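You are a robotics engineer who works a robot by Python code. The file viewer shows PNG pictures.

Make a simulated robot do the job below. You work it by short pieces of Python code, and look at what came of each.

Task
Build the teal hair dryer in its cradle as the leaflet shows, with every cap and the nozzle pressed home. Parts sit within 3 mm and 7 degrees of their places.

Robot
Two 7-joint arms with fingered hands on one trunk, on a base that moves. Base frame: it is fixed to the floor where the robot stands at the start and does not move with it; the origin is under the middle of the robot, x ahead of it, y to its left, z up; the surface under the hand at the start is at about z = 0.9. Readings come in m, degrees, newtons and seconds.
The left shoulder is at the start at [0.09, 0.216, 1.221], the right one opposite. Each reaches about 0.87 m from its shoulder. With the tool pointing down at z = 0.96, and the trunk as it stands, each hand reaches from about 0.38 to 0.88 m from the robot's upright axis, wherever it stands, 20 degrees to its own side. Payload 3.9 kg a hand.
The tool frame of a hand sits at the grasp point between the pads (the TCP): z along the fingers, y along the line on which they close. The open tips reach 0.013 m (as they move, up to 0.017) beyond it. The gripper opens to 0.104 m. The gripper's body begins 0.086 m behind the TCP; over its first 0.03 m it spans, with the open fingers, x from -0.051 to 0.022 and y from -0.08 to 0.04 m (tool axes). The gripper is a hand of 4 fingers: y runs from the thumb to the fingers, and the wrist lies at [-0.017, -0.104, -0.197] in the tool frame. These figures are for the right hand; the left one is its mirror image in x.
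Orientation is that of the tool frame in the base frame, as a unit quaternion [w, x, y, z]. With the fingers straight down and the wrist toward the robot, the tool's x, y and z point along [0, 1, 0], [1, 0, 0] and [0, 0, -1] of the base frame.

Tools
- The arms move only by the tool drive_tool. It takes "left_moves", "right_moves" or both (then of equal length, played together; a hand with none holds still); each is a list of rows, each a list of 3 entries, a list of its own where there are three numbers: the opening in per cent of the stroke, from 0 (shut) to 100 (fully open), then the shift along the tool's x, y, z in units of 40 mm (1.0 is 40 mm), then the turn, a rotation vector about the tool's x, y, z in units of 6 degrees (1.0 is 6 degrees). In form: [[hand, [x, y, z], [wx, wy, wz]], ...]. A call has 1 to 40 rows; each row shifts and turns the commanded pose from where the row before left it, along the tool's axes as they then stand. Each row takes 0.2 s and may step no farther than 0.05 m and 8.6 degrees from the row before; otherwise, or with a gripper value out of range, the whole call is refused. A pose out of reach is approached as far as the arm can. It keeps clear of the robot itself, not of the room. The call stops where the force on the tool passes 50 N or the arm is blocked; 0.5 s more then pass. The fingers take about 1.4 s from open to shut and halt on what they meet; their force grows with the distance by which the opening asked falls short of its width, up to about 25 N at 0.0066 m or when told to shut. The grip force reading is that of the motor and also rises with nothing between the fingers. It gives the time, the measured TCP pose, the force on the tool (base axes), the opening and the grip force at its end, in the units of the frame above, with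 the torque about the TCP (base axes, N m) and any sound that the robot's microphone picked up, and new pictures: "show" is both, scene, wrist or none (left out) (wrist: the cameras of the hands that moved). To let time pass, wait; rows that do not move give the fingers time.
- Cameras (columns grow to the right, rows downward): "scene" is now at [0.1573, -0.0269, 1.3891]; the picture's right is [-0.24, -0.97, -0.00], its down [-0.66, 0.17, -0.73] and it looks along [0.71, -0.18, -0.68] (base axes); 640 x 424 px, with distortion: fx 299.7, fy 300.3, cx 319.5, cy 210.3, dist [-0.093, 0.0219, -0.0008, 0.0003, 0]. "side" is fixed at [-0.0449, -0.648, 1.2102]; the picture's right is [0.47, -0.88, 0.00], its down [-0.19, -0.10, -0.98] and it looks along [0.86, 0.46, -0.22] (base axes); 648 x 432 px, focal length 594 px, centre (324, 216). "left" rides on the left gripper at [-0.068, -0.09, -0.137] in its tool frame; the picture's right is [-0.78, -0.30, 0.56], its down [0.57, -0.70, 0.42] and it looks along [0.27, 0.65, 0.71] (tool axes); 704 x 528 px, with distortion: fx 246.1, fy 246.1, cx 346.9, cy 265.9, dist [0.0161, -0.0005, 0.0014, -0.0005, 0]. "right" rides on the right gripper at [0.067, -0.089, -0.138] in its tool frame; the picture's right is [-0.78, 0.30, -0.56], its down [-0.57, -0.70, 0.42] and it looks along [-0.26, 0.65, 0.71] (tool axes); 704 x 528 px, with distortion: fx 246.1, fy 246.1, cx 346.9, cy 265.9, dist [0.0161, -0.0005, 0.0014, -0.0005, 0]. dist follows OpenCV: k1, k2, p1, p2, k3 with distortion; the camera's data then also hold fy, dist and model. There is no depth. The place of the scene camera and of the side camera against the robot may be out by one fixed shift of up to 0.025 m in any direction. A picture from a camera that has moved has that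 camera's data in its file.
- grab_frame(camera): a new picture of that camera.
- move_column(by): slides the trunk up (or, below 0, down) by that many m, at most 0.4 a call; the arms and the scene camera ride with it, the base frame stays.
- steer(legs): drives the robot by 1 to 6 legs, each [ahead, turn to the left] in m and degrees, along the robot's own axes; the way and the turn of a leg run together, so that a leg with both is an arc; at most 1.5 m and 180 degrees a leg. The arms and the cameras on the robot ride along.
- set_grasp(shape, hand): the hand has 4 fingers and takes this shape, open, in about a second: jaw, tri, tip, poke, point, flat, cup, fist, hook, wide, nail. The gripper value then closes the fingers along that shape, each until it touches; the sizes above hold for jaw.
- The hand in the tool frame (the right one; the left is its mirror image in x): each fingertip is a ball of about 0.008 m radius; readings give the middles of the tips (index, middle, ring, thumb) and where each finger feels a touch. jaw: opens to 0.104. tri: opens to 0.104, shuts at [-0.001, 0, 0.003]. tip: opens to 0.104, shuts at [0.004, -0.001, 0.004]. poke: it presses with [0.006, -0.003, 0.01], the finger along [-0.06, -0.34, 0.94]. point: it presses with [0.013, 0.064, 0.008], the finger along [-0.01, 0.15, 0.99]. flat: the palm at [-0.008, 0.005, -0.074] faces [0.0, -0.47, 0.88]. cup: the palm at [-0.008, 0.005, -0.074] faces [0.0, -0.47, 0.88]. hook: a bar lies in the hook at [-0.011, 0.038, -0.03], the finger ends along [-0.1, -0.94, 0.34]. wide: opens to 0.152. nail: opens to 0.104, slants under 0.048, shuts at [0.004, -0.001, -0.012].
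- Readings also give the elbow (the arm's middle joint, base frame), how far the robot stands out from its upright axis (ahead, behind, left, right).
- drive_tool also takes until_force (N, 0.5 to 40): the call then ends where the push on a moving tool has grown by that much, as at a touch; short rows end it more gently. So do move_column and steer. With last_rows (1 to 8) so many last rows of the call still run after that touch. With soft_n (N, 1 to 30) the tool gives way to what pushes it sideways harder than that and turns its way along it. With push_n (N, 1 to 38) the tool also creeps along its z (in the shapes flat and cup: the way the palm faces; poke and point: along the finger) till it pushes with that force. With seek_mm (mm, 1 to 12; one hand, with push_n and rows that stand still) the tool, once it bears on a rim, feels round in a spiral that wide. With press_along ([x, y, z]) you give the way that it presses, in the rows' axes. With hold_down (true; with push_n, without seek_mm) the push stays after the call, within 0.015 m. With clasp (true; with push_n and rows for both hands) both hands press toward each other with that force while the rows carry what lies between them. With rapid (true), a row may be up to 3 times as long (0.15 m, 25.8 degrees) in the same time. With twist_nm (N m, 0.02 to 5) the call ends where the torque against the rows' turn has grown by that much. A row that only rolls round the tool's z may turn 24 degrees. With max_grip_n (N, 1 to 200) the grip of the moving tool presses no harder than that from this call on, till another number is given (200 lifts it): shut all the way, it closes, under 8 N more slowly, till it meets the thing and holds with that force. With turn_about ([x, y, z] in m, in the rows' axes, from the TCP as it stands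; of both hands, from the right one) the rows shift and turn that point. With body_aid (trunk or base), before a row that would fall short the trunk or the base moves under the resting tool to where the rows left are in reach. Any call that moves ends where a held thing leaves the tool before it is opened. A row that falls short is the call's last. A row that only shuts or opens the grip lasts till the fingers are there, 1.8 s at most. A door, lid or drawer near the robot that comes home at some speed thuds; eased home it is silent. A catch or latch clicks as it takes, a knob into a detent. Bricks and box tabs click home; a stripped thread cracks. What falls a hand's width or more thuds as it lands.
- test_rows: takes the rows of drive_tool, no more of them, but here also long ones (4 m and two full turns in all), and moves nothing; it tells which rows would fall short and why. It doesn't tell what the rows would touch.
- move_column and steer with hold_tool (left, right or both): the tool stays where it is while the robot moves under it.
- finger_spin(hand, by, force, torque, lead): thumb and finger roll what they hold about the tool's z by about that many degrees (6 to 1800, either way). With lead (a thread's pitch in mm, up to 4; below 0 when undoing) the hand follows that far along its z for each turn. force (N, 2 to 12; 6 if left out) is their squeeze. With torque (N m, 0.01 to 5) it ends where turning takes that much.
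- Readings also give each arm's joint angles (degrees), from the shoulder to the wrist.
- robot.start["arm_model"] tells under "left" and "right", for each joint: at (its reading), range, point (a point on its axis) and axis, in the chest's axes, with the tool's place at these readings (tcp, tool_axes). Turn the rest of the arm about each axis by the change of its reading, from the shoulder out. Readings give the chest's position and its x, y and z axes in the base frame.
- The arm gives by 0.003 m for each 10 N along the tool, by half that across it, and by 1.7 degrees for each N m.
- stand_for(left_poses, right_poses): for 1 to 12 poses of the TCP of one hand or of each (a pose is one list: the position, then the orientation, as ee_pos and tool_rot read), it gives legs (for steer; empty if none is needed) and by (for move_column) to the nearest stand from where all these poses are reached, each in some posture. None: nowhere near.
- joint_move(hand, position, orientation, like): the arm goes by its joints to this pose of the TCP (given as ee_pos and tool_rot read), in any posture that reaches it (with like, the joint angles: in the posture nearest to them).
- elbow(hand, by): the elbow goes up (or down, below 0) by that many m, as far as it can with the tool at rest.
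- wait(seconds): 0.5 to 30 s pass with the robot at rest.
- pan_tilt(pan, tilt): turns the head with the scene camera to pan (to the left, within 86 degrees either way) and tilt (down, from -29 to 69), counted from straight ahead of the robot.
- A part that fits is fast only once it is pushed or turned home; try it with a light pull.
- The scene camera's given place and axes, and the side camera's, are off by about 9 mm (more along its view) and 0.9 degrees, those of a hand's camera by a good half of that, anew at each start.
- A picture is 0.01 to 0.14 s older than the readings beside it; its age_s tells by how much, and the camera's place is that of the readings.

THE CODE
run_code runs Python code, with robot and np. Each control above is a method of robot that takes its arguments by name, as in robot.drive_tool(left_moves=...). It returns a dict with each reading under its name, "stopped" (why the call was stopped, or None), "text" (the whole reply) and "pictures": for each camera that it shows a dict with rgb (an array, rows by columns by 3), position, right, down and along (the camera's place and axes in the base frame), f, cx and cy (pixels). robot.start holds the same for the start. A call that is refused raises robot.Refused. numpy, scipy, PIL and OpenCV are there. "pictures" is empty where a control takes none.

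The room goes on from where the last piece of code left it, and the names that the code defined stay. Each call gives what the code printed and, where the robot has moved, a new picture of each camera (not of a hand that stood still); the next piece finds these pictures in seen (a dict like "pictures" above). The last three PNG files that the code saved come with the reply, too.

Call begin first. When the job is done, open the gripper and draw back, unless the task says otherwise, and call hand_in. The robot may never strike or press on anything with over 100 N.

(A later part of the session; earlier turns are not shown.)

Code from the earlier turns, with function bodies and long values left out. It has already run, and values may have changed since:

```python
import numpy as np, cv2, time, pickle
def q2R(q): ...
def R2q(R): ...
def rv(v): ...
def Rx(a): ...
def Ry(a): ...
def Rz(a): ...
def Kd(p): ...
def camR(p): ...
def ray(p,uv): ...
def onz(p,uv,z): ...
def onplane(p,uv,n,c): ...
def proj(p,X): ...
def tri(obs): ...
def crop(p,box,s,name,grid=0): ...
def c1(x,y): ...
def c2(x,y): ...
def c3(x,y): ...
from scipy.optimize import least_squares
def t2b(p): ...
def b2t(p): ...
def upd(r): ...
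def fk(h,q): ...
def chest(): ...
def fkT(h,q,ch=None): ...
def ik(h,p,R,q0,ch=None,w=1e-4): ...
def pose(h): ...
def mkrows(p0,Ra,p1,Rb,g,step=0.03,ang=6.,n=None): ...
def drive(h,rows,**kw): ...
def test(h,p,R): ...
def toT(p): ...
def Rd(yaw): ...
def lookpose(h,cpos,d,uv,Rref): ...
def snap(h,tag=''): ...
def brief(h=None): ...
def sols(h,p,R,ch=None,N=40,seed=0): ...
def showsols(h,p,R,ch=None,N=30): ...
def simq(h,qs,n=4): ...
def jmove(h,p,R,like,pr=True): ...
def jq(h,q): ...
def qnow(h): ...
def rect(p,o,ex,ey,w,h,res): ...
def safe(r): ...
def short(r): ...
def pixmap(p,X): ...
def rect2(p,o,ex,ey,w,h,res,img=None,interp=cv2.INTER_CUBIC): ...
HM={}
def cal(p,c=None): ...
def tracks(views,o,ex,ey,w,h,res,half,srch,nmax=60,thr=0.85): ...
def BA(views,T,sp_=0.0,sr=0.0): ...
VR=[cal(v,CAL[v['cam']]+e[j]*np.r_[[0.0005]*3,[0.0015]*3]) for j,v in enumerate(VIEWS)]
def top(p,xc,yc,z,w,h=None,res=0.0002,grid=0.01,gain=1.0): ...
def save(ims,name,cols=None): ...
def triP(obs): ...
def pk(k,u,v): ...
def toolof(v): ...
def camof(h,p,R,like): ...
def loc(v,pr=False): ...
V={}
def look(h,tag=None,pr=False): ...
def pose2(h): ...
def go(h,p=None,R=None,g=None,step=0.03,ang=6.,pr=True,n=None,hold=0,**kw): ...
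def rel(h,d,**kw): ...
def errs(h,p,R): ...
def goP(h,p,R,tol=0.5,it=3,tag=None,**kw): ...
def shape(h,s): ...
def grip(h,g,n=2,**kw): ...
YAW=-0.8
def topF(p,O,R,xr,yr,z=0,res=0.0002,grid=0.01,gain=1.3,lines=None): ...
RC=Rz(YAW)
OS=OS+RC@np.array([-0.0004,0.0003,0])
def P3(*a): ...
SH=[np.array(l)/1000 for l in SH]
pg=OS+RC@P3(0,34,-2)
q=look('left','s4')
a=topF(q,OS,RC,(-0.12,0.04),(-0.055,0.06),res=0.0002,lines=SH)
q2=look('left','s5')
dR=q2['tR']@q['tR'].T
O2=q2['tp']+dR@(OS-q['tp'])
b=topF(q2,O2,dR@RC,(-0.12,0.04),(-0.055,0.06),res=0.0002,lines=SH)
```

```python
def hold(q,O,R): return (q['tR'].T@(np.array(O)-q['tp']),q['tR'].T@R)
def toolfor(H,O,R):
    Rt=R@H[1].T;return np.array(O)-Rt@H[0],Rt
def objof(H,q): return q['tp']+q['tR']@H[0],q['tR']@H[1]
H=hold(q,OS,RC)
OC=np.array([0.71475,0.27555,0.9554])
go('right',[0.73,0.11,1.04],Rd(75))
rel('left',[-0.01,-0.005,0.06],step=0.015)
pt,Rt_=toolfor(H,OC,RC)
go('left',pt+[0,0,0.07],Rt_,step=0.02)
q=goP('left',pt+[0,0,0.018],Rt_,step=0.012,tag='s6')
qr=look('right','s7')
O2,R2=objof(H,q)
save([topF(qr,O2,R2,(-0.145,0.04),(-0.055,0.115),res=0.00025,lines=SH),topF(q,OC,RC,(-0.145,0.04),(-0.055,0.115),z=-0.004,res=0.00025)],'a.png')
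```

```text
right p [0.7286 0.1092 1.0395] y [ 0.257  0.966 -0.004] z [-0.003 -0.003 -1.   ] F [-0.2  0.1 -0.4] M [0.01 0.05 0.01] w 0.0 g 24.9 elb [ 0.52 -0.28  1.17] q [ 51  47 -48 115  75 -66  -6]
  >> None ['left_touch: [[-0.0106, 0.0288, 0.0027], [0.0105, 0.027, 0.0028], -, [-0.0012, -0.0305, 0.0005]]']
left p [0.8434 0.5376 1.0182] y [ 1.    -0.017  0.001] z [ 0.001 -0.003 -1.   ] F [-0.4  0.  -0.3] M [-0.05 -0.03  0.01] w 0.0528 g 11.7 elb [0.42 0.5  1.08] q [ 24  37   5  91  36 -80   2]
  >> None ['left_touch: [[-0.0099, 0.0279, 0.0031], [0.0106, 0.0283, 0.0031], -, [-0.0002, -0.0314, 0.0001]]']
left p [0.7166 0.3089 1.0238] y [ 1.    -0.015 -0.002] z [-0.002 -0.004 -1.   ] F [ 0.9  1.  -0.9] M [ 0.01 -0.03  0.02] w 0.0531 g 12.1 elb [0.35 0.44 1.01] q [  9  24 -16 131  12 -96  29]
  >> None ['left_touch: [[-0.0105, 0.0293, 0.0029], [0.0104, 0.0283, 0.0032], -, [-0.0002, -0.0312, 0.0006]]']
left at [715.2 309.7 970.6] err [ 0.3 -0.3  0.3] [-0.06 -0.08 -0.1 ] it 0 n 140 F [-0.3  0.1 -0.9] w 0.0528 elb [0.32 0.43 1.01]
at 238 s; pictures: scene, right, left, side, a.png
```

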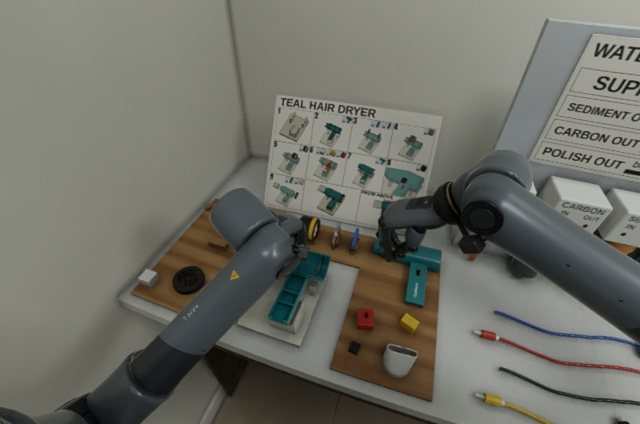

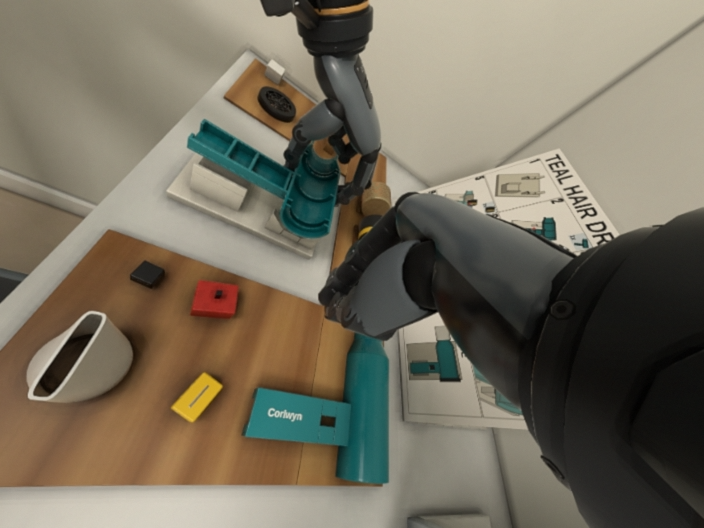

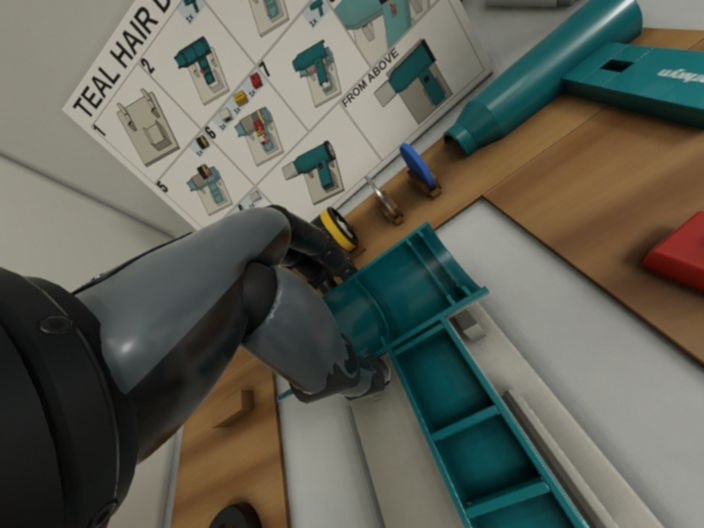

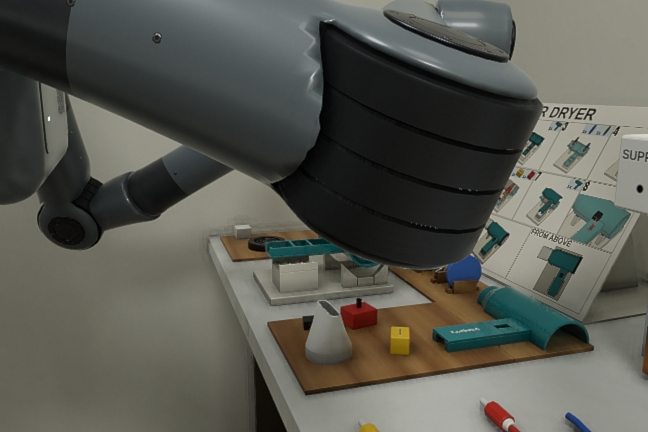

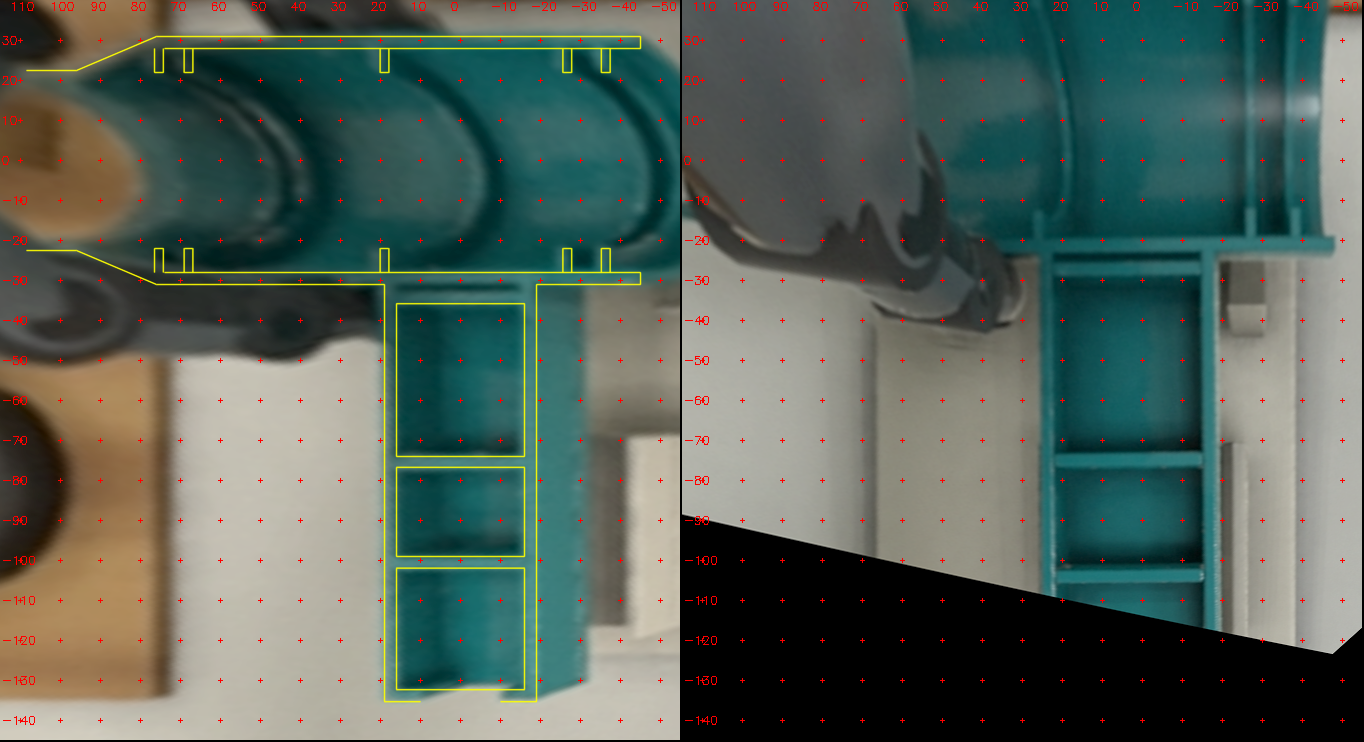

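```python
r=go('left',pt+[0,0,-0.003],Rt_,step=0.003,until_force=4)
q=look('left','s8');print(errs('left',pt,Rt_))
qr=look('right','s9')
save([topF(qr,OC,RC,(-0.145,0.04),(-0.055,0.115),res=0.00025,lines=SH),topF(q,OC,RC,(-0.145,0.04),(-0.055,0.115),res=0.00025,lines=SH)],'a.png')
```

```text
left p [0.7156 0.3096 0.9518] y [ 1.    -0.017 -0.   ] z [-0.001 -0.006 -1.   ] F [ 1.6 -0.2  1.5] M [-0.01 -0.05 -0.05] w 0.0524 g 12.0 elb [0.31 0.43 1.  ] q [  2  24 -20 126   8 -84  29]
  >> stopped in row 7 (left hand): the force on the tool changed by as much as was asked; the commanded pose now lies on the row's line, as far along as the tool got ['left_touch: [[-0.0098, 0.0278, 0.0019], [0.0106, 0.0282, 0.0027], -, [-0.0001, -0.0308, 0.0021]]', "stopped in row 7 (left hand): the force on the tool changed by as much as was asked; the commanded pose now lies on the row's line, as far along as the tool got"]
(array([-0.0222,  0.176 ,  1.591 ]), array([-0.0742,  0.113 , -0.0097]))
at 244 s; pictures: scene, left, side, a.png
```

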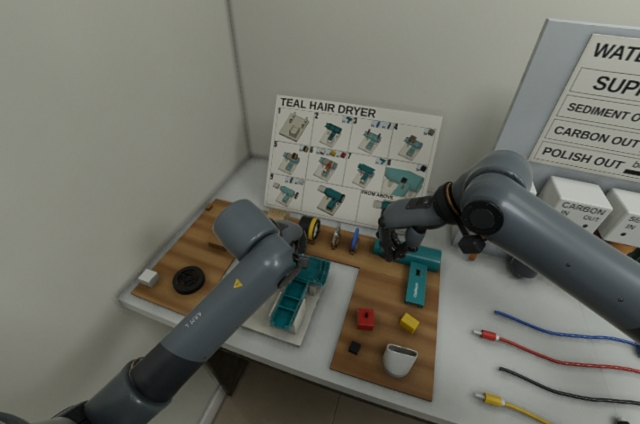

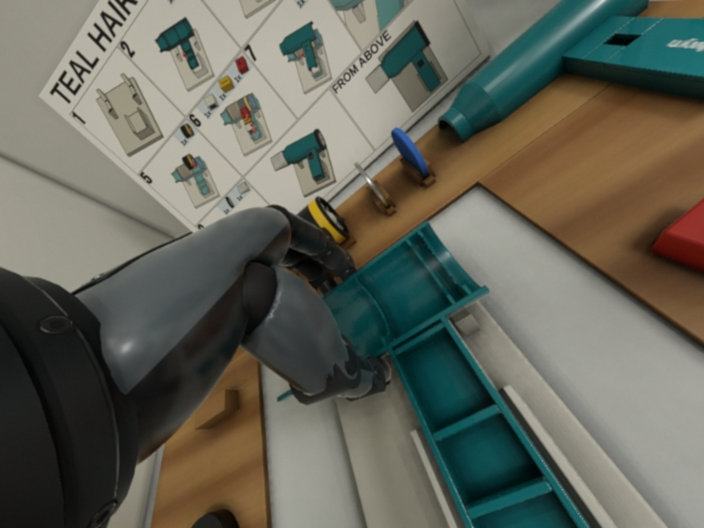

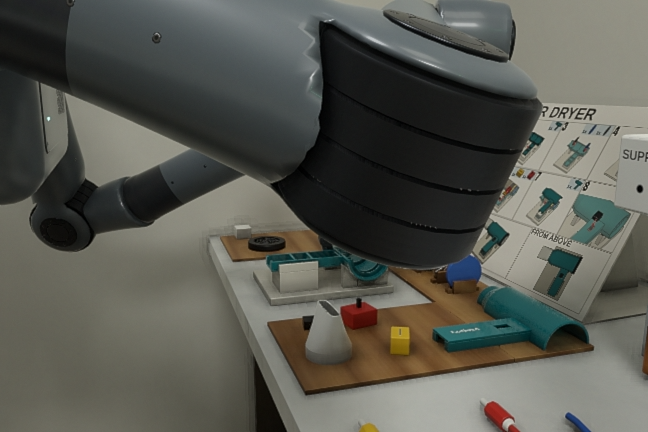

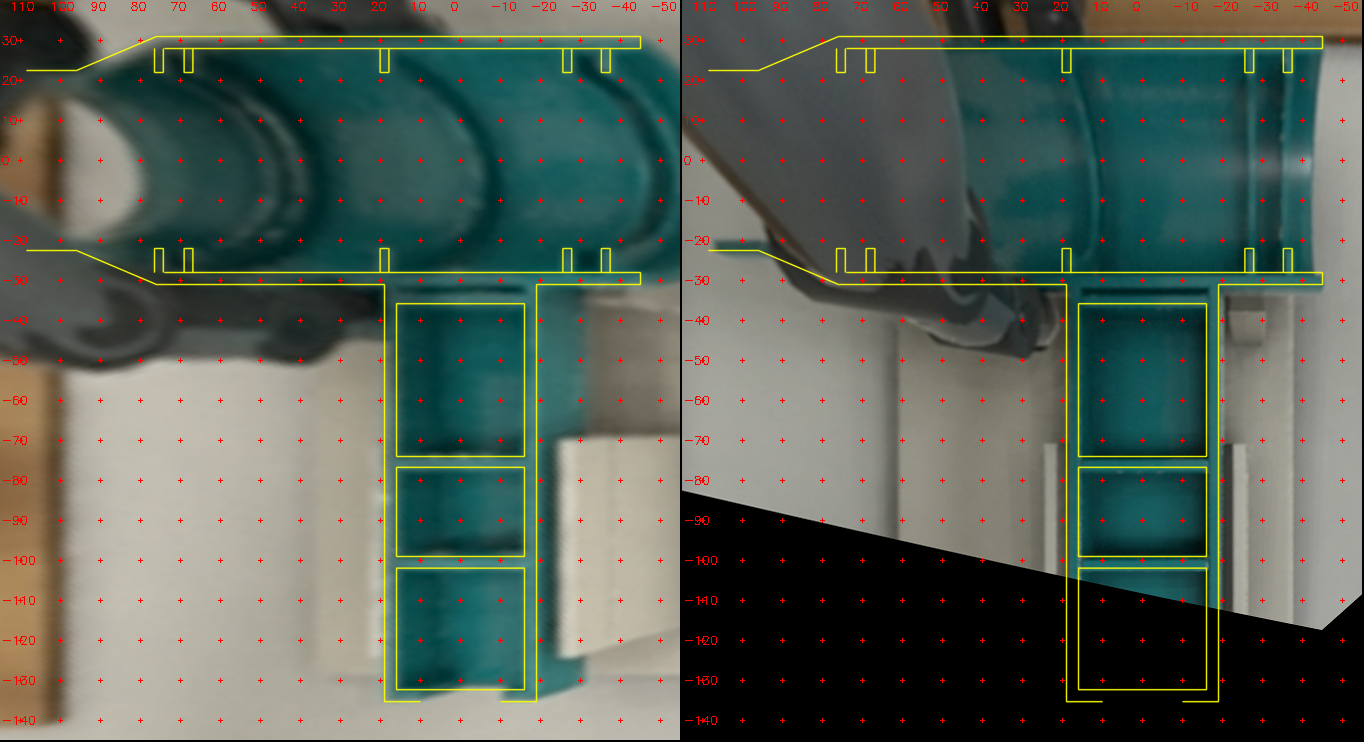

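```python
grip('left',74,n=3)
rel('left',[0,0,0.04],step=0.012)
q=goP('left',(0.745,0.36,1.01),Rd(YAW),it=1,tag='c1')
a=topF(q,OC,RC,(-0.145,0.04),(-0.055,0.115),res=0.00025,lines=SH)
go('right',[0.70,0.05,1.06],Rd(75))
q=goP('left',(0.86,0.36,1.01),Rd(YAW),it=1,tag='d1')
q=goP('left',(0.85,0.30,1.01),Rd(-45),it=1,tag='d2')
q=goP('left',(0.86,0.22,1.01),Rd(-60),it=1,tag='d3')
save([a],'a.png')
OD=np.array([0.85,0.3,0.935])
save([topF(V[k],OD,RC,(-0.045,0.045),(-0.1,0.15),res=0.0002) for k in('d1','d2','d3')],'b.png',1)
```

```text
left p [0.7158 0.3098 0.9517] y [ 1.    -0.021  0.   ] z [ 0.    -0.004 -1.   ] F [-0.1 -0.1 -0.1] M [0.05 0.01 0.04] w 0.0786 g 0.0 elb [0.31 0.44 1.  ] q [  2  24 -20 126   8 -83  29]
  tips [[-10, 46, 4], [11, 46, 5], [30, -7, -54], [0, -48, 3]]
left p [0.7153 0.3105 0.9917] y [ 1.    -0.021 -0.   ] z [-0.001 -0.006 -1.   ] F [ 0.2 -0.6  0.3] M [-0.01 -0.04 -0.01] w 0.0791 g 0.1 elb [0.33 0.44 1.01] q [  5  24 -18 129  10 -90  28]
left at [ 744.4  359.5 1010.3] err [ 0.6  0.5 -0.3] [0.25 0.08 0.36] it 0 n 142 F [ 0.6 -0.   0. ] w 0.0791 elb [0.35 0.45 1.02]
right p [0.6992 0.0502 1.0606] y [0.257 0.966 0.002] z [-0.     0.002 -1.   ] F [ 0.8 -0.   0.4] M [ 0.01 -0.   -0.04] w 0.0 g 24.3 elb [ 0.48 -0.33  1.19] q [ 44  59 -40 126  82 -67  -8]
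left at [ 858.5  360.8 1011.6] err [ 1.5 -0.8 -1.6] [-0.36  0.23 -0.18] it 0 n 126 F [-1.   0.7  0.6] w 0.0791 elb [0.44 0.44 1.06]
left at [ 851.9  300.9 1009.5] err [-1.9 -0.9  0.5] [ 0.16  0.09 -0.15] it 0 n 118 F [ 0.9 -0.2 -0.1] w 0.0791 elb [0.46 0.45 1.08]
left at [ 861.2  219.5 1009.4] err [-1.2  0.5  0.6] [-0.29 -0.31 -0.16] it 0 n 37 F [-1.   0.2  0.3] w 0.0791 elb [0.5  0.41 1.1 ]
at 263 s; pictures: scene, right, left, side, a.png, b.png
```

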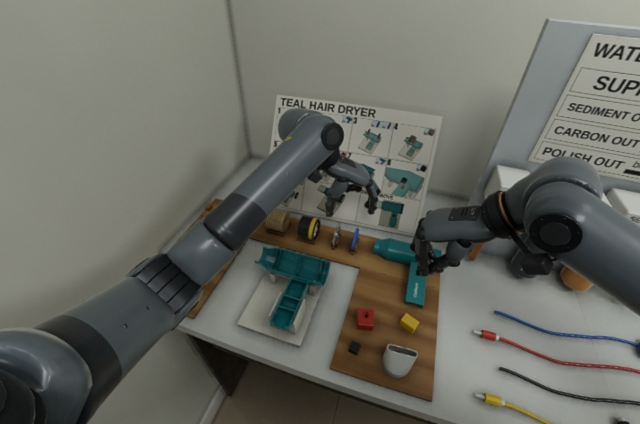

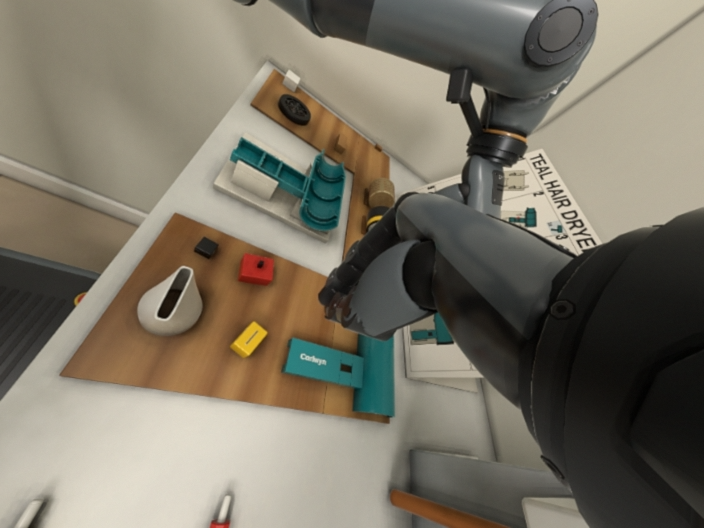

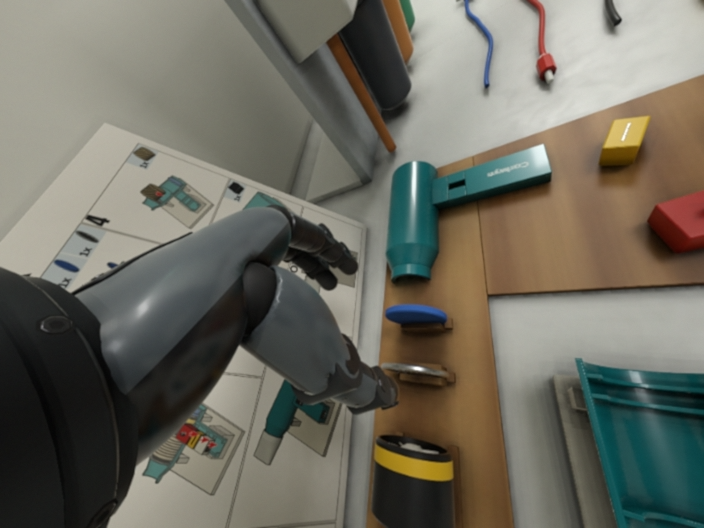

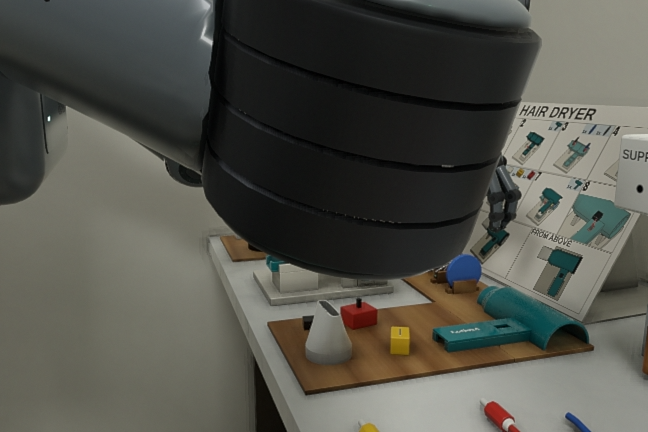

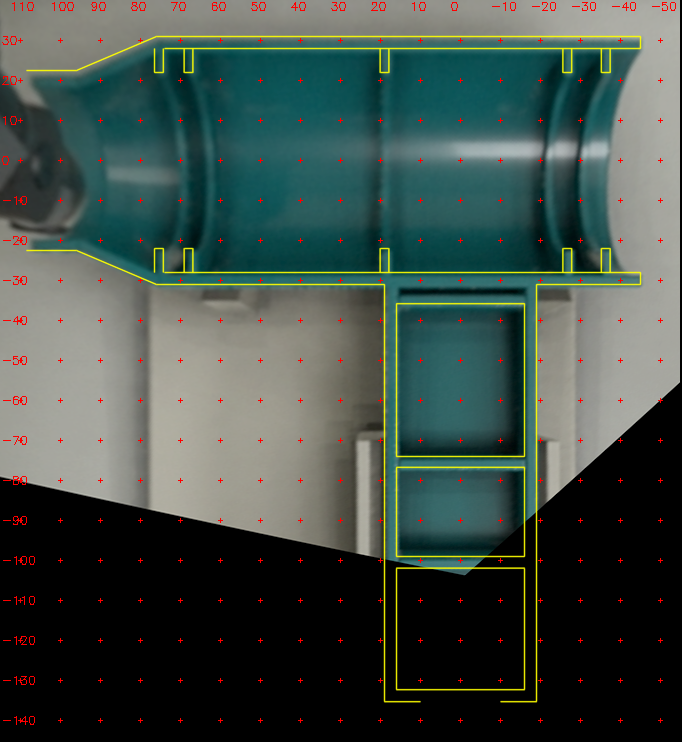

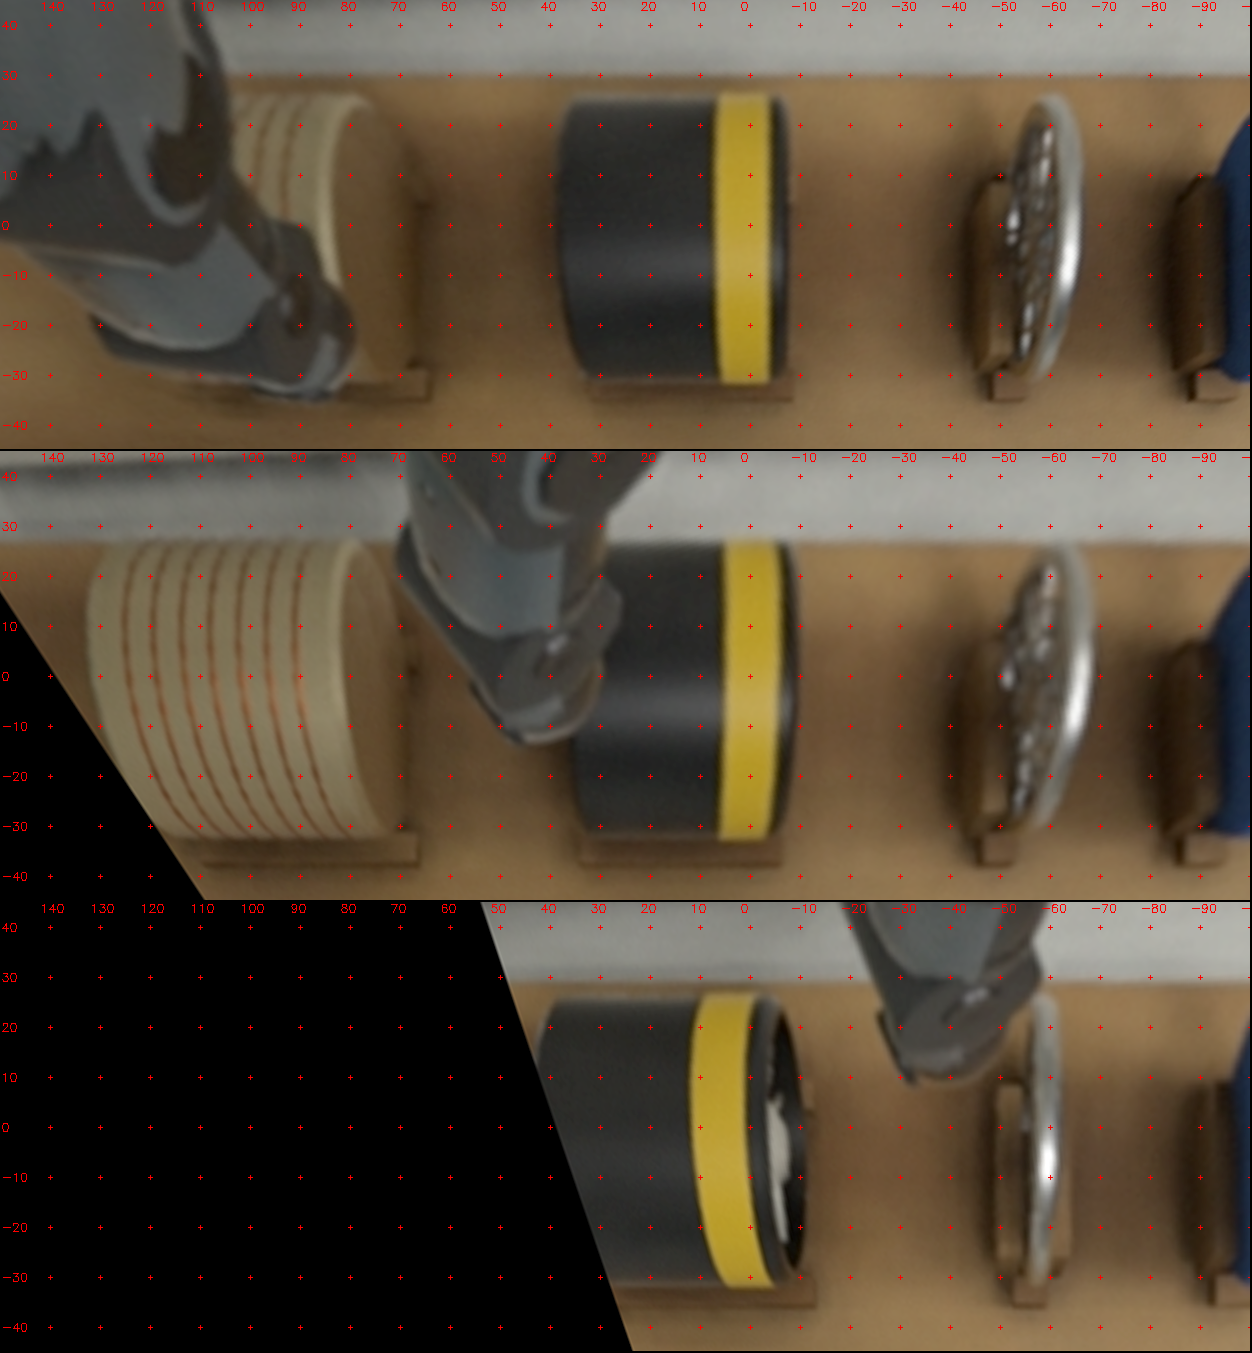

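```python
src=r'''
from scipy.ndimage import map_coordinates
def zoom(p,X,w,lines=None,N=400,gain=1.3,up=None):
    X=np.array(X,float);d=X-p['position'];D=np.linalg.norm(d);d=d/D
    u=np.array(up if up is not None else ([0,0,1.] if d[2]>-0.75 else [1.,0,0]));rt=np.cross(d,u);rt/=np.linalg.norm(rt);dn=np.cross(d,rt)
    res=w/N;o_=X-rt*w/2-dn*w/2;a=rect2(p,o_,rt,dn,w+1e-9,w+1e-9,res);a=(255*(a/255.)**(1/gain)).astype('u1')
    for L_ in lines or []:
        Y=np.array(L_,float)-p['position'];Y=Y*(D/(Y@d))[:,None]+p['position']-o_
        cv2.polylines(a,[(np.c_[Y@rt,Y@dn]/res*16).round().clip(-1e6,1e6).astype(np.int32)],False,(255,255,0),1,cv2.LINE_AA,4)
    return a
def runs(P,m):
    out=[];cur=[]
    for x,k in zip(P,m):
        if k: cur.append(x)
        else:
            if len(cur)>1: out.append(np.array(cur))
            cur=[]
    if len(cur)>1: out.append(np.array(cur))
    return out
def cylE(cam,O,R,r,L,r2=None,keep=None,n=48,ret=False):
    # axis = R[:,1]; fixed sampling, visibility mask
    r2=r if r2 is None else r2
    th=np.linspace(0,2*np.pi,n,endpoint=False);u=np.outer(np.cos(th),R[:,0])+np.outer(np.sin(th),R[:,2]);t=np.outer(-np.sin(th),R[:,0])+np.outer(np.cos(th),R[:,2]);ax=R[:,1];P=[];T=[];M=[]
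    for s,rr in((1,r),(-1,r2)):
        X=O+s*L/2*ax+rr*u;v=cam-X;P.append(X);T.append(t);M.append((np.sum(v*u,1)>0)|(s*(v@ax)>0))
    c=R.T@(cam-O);ph=np.arctan2(c[2],c[0]);al=np.arccos(min(1,(r+r2)/2/np.hypot(c[0],c[2])));k=max(2,int(L/0.004))
    for s in(1,-1):
        w=np.cos(ph+s*al)*R[:,0]+np.sin(ph+s*al)*R[:,2];f=np.linspace(-.4,.4,k)
        P.append(O+np.outer(f*L,ax)+np.outer((r+r2)/2+f*(r-r2),w));T.append(np.tile(ax,(k,1)));M.append(np.ones(k,bool))
    P,T,M=np.vstack(P),np.vstack(T),np.concatenate(M)
    if keep is not None: M=M&keep(P)
    return P,T,M
def boxE(cam,O,R,dims,keep=None,k=7):
    hs=np.array(dims)/2;c=R.T@(cam-O);P=[];T=[];M=[];f=np.linspace(-.75,.75,k)
    for a in range(3):
        b,d=(a+1)%3,(a+2)%3
        for sb in(1,-1):
            for sd in(1,-1):
                X=np.zeros((k,3));X[:,a]=f*hs[a];X[:,b]=sb*hs[b];X[:,d]=sd*hs[d]
                P.append(O+X@R.T);T.append(np.tile(R[:,a],(k,1)));M.append(np.full(k,sb*c[b]>hs[b] or sd*c[d]>hs[d]))
    P,T,M=np.vstack(P),np.vstack(T),np.concatenate(M)
    if keep is not None: M=M&keep(P)
    return P,T,M
def ticks(E,l=0.0007): return [np.array([p-t*l,p+t*l]) for p,t,m in zip(*E) if m]
def efit(views,model,x0,sig,rng=(4,3,2,1.5),pr=True,mask=True,ming=3):
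    x0=np.array(x0,float);sig=np.array(sig,float);z=np.zeros(len(x0))
    ims=[cv2.cvtColor(v['rgb'].astype('f4')/255,cv2.COLOR_RGB2LAB) for v in views]
    for rg in rng:
        obs=[]
        for v,im in zip(views,ims):
            P,T,M=model(v['position'],x0+z*sig);u=pixmap(v,P);t=pixmap(v,P+T*1e-4)-u;t/=np.linalg.norm(t,axis=1)[:,None]+1e-12;nn=np.c_[-t[:,1],t[:,0]]
            hh,ww=im.shape[:2];M=M&(u[:,0]>5)&(u[:,0]<ww-6)&(u[:,1]>5)&(u[:,1]<hh-6)
            mk=v.get('mask',HM.get(v['cam']) if mask else None)
            if mk is not None: M=M&(mk[u[:,1].clip(0,hh-1).astype(int),u[:,0].clip(0,ww-1).astype(int)]>0)
            s=np.arange(-rg-1,rg+1.01,0.25);pr_=0
            for dt in(-1,0,1):
                Q=u[:,None]+s[None,:,None]*nn[:,None]+dt*t[:,None]
                pr_=pr_+np.stack([map_coordinates(im[...,c],[Q[...,1],Q[...,0]],order=1,mode='nearest') for c in range(3)],-1)/3
            g=np.linalg.norm(pr_[:,4:]-pr_[:,:-4],axis=-1);s=s[2:-2];b=(g*np.exp(-0.5*(s/(1.5*rg))**2)).argmax(1);ii=np.arange(len(b))
            M=M&(b>1)&(b<len(s)-2)&(g[ii,b]>ming);b=b.clip(3,len(s)-4);W=np.stack([g[ii,b+j] for j in range(-3,4)],1);W=(W-W.min(1)[:,None])**2+1e-9
            off=s[b]+0.25*(W@np.arange(-3,4))/W.sum(1);obs.append((M,u+off[:,None]*nn,nn))
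        def f(z):
            r=[]
            for v,(M,u,nn) in zip(views,obs):
                P=model(v['position'],x0+z*sig)[0];r.append(np.sum((pixmap(v,P[M])-u[M])*nn[M],1)/0.5)
            return np.concatenate(r+[z])
        S_=least_squares(f,z,loss='cauchy',diff_step=None);z=S_.x
    x=x0+z*sig
    if pr: print('fit',np.round(x,2),'n',[int(o[0].sum()) for o in obs],'res',round(float(np.median(np.abs(S_.fun[:-len(z)]))*.5),2))
    return x
def cylM(keep=None,n=48,L0=None):
    def m(cam,x):  # x,y,z mm, rx, rz deg, r, L mm
        P,T,M=cylE(cam,x[:3]/1000,Rz(x[4])@Rx(x[3]),x[5]/1000,x[6]/1000,keep=keep,n=n)
        return P,T,M
    return m
def showfit(views,model,x,w,name,N=300,cols=4,c=None):
    save([zoom(v,x[:3]/1000 if c is None else c,w,ticks(model(v['position'],x)),N) for v in views],name,cols)
'''
src=src.replace("k=max(2,int(L/0.004))","k=8")
open('h7.py','w').write(src); exec(src)
mC=cylM(lambda P:P[:,2]>0.928)
def OW(x,y,z=0): return (OD+RC@P3(x,y,z))*1000
vs=[VR[k] for k in (9,10,14,20,22,26)]+[V['d1'],V['d2'],V['d3']]
xb=efit(vs,mC,[*OW(-4,-98,-2),0,YAW,27,5.5],[3,3,3,2,1,1,1])
xg=efit(vs,mC,[*OW(-4,-57,-2),0,YAW,27,4],[3,3,3,2,1,1,1])
xf=efit(vs,mC,[*OW(-4,13,-2),0,YAW,27,41],[3,3,3,1,1,1,2])
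vh=[VR[k] for k in (10,11,12,14,20)]+[V['s1'],V['s2'],V['s3']]
xh=efit(vh,mC,[*OW(-4,97,-2),0,YAW,27,44],[3,3,3,1,1,1,2])
showfit(vs,mC,xb,0.08,'a.png',cols=5);showfit(vs,mC,xg,0.08,'b.png',cols=5)
save([zoom(v,xf[:3]/1000,0.09,ticks(mC(v['position'],xf)),300) for v in vs[:5]]+[zoom(v,xh[:3]/1000,0.09,ticks(mC(v['position'],xh)),300) for v in vh[:5]],'c.png',5)
```

```text
fit [845.82 203.47 931.93   0.45  -0.98  27.12   7.32] n [33, 17, 0, 40, 30, 35, 24, 37, 39] res 0.3
fit [846.35 242.4  932.47  -0.66  -1.04  26.22   3.94] n [52, 56, 57, 54, 16, 48, 56, 53, 56] res 0.31
fit [847.65 314.   932.21   1.05  -0.09  25.9   41.47] n [50, 53, 49, 50, 1, 5, 52, 35, 33] res 0.33
fit [848.78 397.33 931.57   1.67  -0.03  27.29  43.56] n [58, 50, 50, 40, 38, 38, 49, 49] res 0.32
at 263 s; pictures: a.png, b.png, c.png
```

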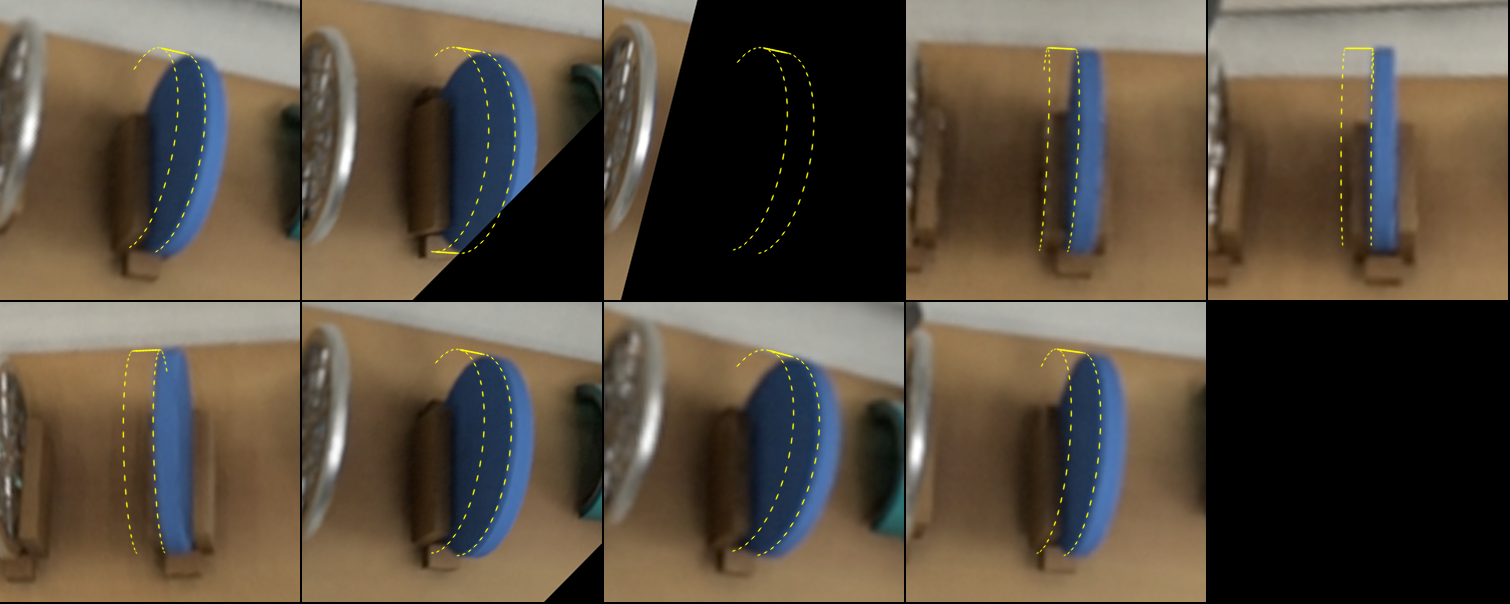

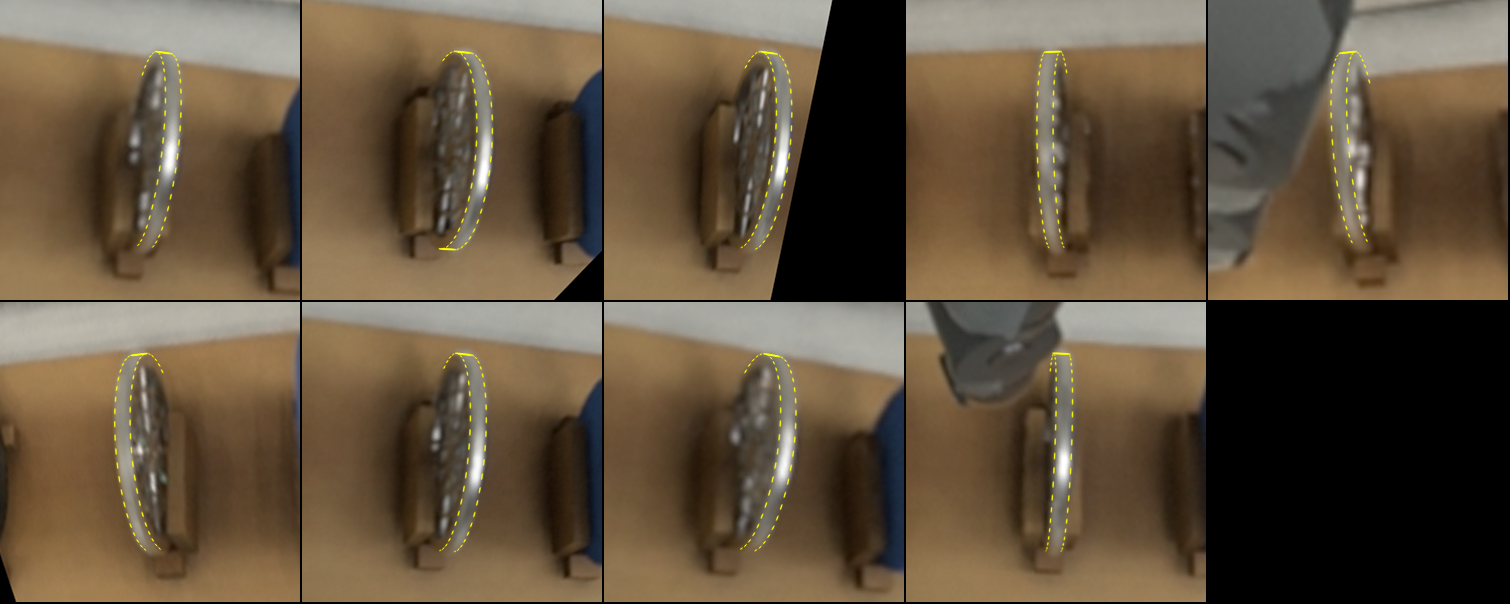

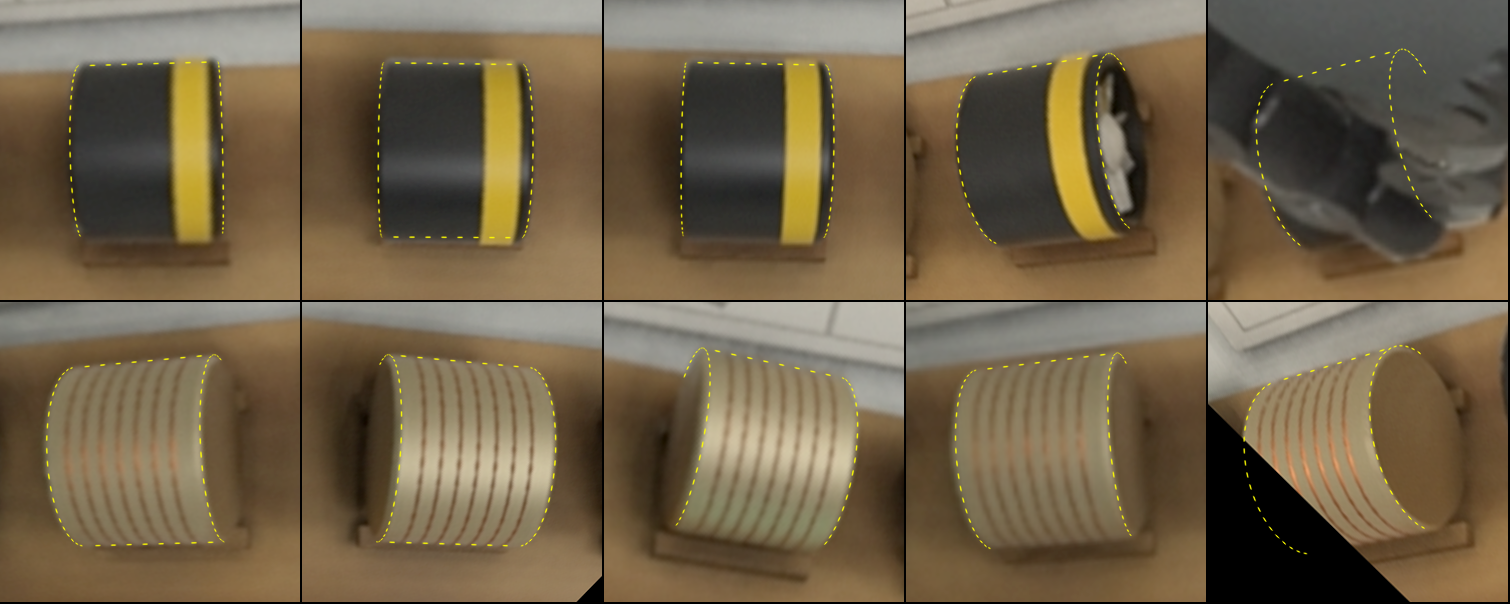

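```python
xb=efit(vs,mC,[845.7,197,932,0,YAW,27,6],[2,2,2,2,1,1,1]);showfit(vs,mC,xb,0.08,'a.png',cols=5)
RY=Rd(YAW-90)
pg=xb[:3]/1000+[0,0,0.0205]
for p in (pg,OC+RC@P3(0,-31.5,21),OC+RC@P3(0,71.7,21)):
    qq,e_=ik('left',p,RY,qnow('left'));print(np.round(qq),e_,fkT('left',qq)[2][3])
grip('left',24)
q=goP('left',pg+[0,0,0.03],RY,it=2,tag='b1')
brief('left')
```

```text
fit [845.79 196.38 932.7   -0.43  -0.81  26.5    6.13] n [56, 37, 0, 54, 55, 48, 55, 55, 57] res 0.23
[ 47.  20. -22.  69.  69. -89. -61.] 4.4323869054558306e-05 [0.5238 0.3851 1.1125]
[ 23.  32. -15. 110.  73. -96. -48.] 2.1916827832492716e-05 [0.4208 0.4657 1.0572]
[  19.   37.   -4.  105.   78. -102.  -59.] 2.9913777645898792e-05 [0.4007 0.4932 1.0651]
left p [0.8612 0.2179 1.0092] y [ 0.501 -0.865 -0.006] z [-0.005  0.004 -1.   ] F [ 0.5  1.  -0.5] M [-0.02 -0.01  0.  ] w 0.0251 g 0.1 elb [0.5  0.41 1.1 ] q [ 42  24 -19  86  57 -83 -27]
  tips [[-8, 20, 4], [12, 20, 3], [30, -7, -54], [0, -20, 3]]
left at [845.  197.  983.2] err [ 0.8 -0.6  0. ] [-0.05  0.09  0.18] it 1 n 9 F [ 0.5  0.1 -0.4] w 0.0249 elb [0.53 0.39 1.12]
left p [0.8434 0.1965 0.9828] y [-0.016 -1.     0.   ] z [ 0.  0. -1.] F [ 0.5  0.1 -0.4] M [ 0.06 -0.02 -0.02] w 0.0249 g 0.0 elb [0.53 0.39 1.12] q [ 49  22 -22  72  72 -91 -58]
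at 272 s; pictures: scene, left, side, a.png
```

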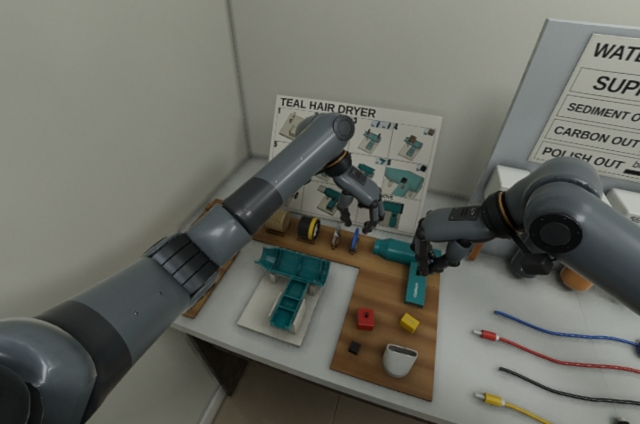

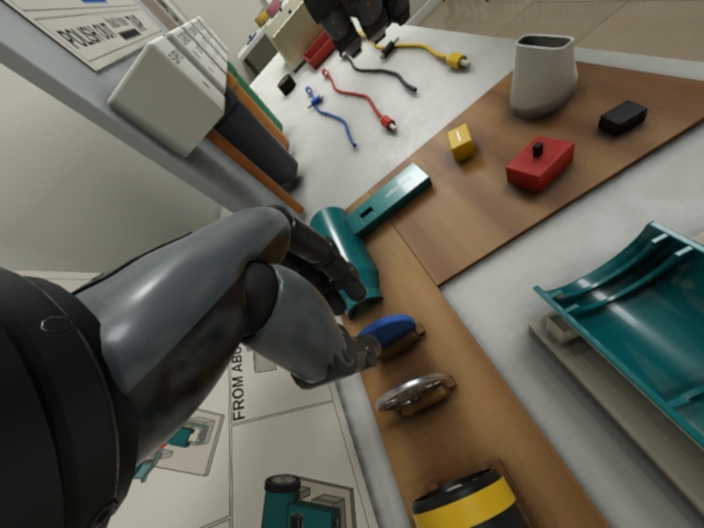

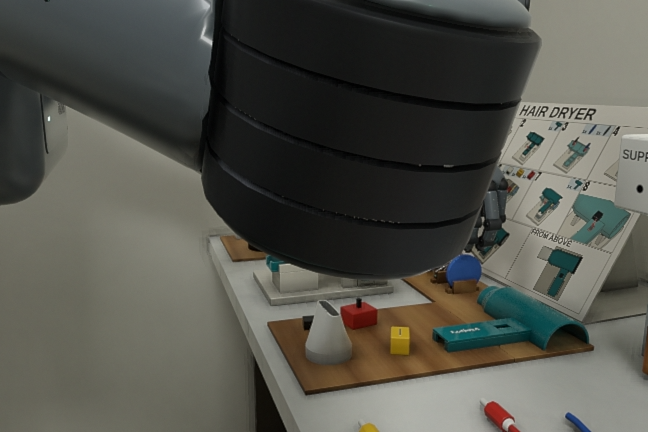

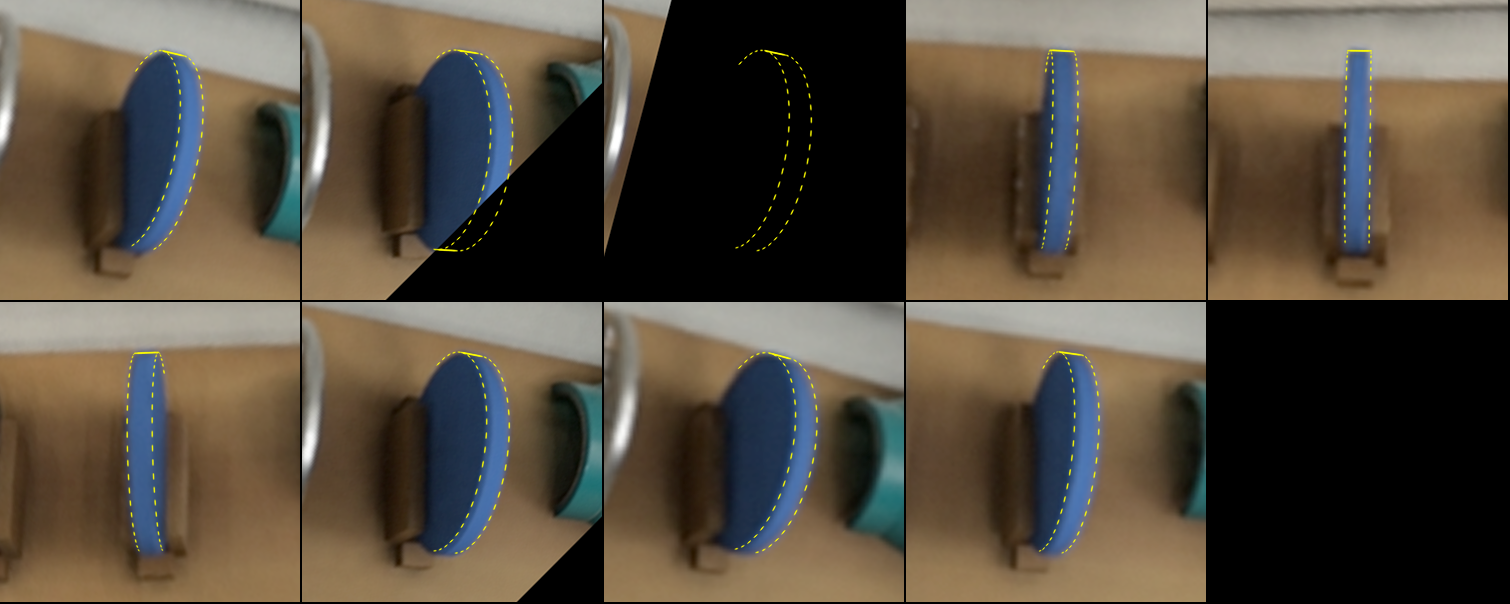

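```python
pg=xb[:3]/1000+[-0.001,0,0.0175]
r=go('left',pg,RY,step=0.006,until_force=4,pr=False)
q=goP('left',pg,RY,it=2,tag='b2')
grip('left',12)
grip('left',0,max_grip_n=7)
q=look('left','b3')
rel('left',[0,0,0.045],step=0.006)
q2=look('left','b4')
Hb=hold(q,xb[:3]/1000,RC);O2,R2=objof(Hb,q2)
x2=np.r_[O2*1000,xb[3:]]
mA=cylM()
save([zoom(q,xb[:3]/1000,0.09,ticks(mA(q['position'],xb)),500),zoom(q2,O2,0.09,ticks(mA(q2['position'],x2)),500)],'a.png')
```

```text
left at [844.4 196.6 950.3] err [ 0.4 -0.3 -0.1] [-0.02  0.01  0.14] it 1 n 2 F [-0.4  0.4  0.2] w 0.0249 elb [0.52 0.39 1.11]
left p [0.844  0.1967 0.9496] y [-0.018 -1.     0.   ] z [ 0.  0. -1.] F [-0.3  0.   0.2] M [-0.07 -0.03  0.01] w 0.0118 g 0.1 elb [0.53 0.39 1.11] q [ 47  21 -23  69  71 -88 -61]
  tips [[-8, 14, 4], [11, 13, 4], [30, -7, -54], [1, -15, 3]]
left p [0.844  0.1967 0.9496] y [-0.018 -1.     0.   ] z [ 0.  0. -1.] F [ 0.1  0.1 -0.6] M [-0.01  0.03  0.02] w 0.0029 g 6.7 elb [0.53 0.39 1.11] q [ 47  21 -23  69  71 -88 -61]
  >> None ['left_touch: [[-0.0067, 0.0028, 0.0041], [0.0114, 0.0013, 0.0044], -, [-0.0006, -0.0032, 0.0033]]']
  tips [[-7, 8, 4], [11, 8, 5], [30, -6, -60], [0, -12, 3]]
left p [0.844  0.1961 0.9931] y [-0.018 -1.     0.   ] z [ 0.  0. -1.] F [-0.  -0.4 -0.2] M [-0.03 -0.03 -0.03] w 0.0028 g 7.1 elb [0.53 0.4  1.12] q [ 49  23 -21  73  72 -92 -57]
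  >> None ['left_touch: [[-0.0085, 0.0023, 0.0042], [0.0107, 0.0018, 0.004], -, [0.0004, -0.0045, 0.0024]]']
at 288 s; pictures: scene, left, side, a.png
```

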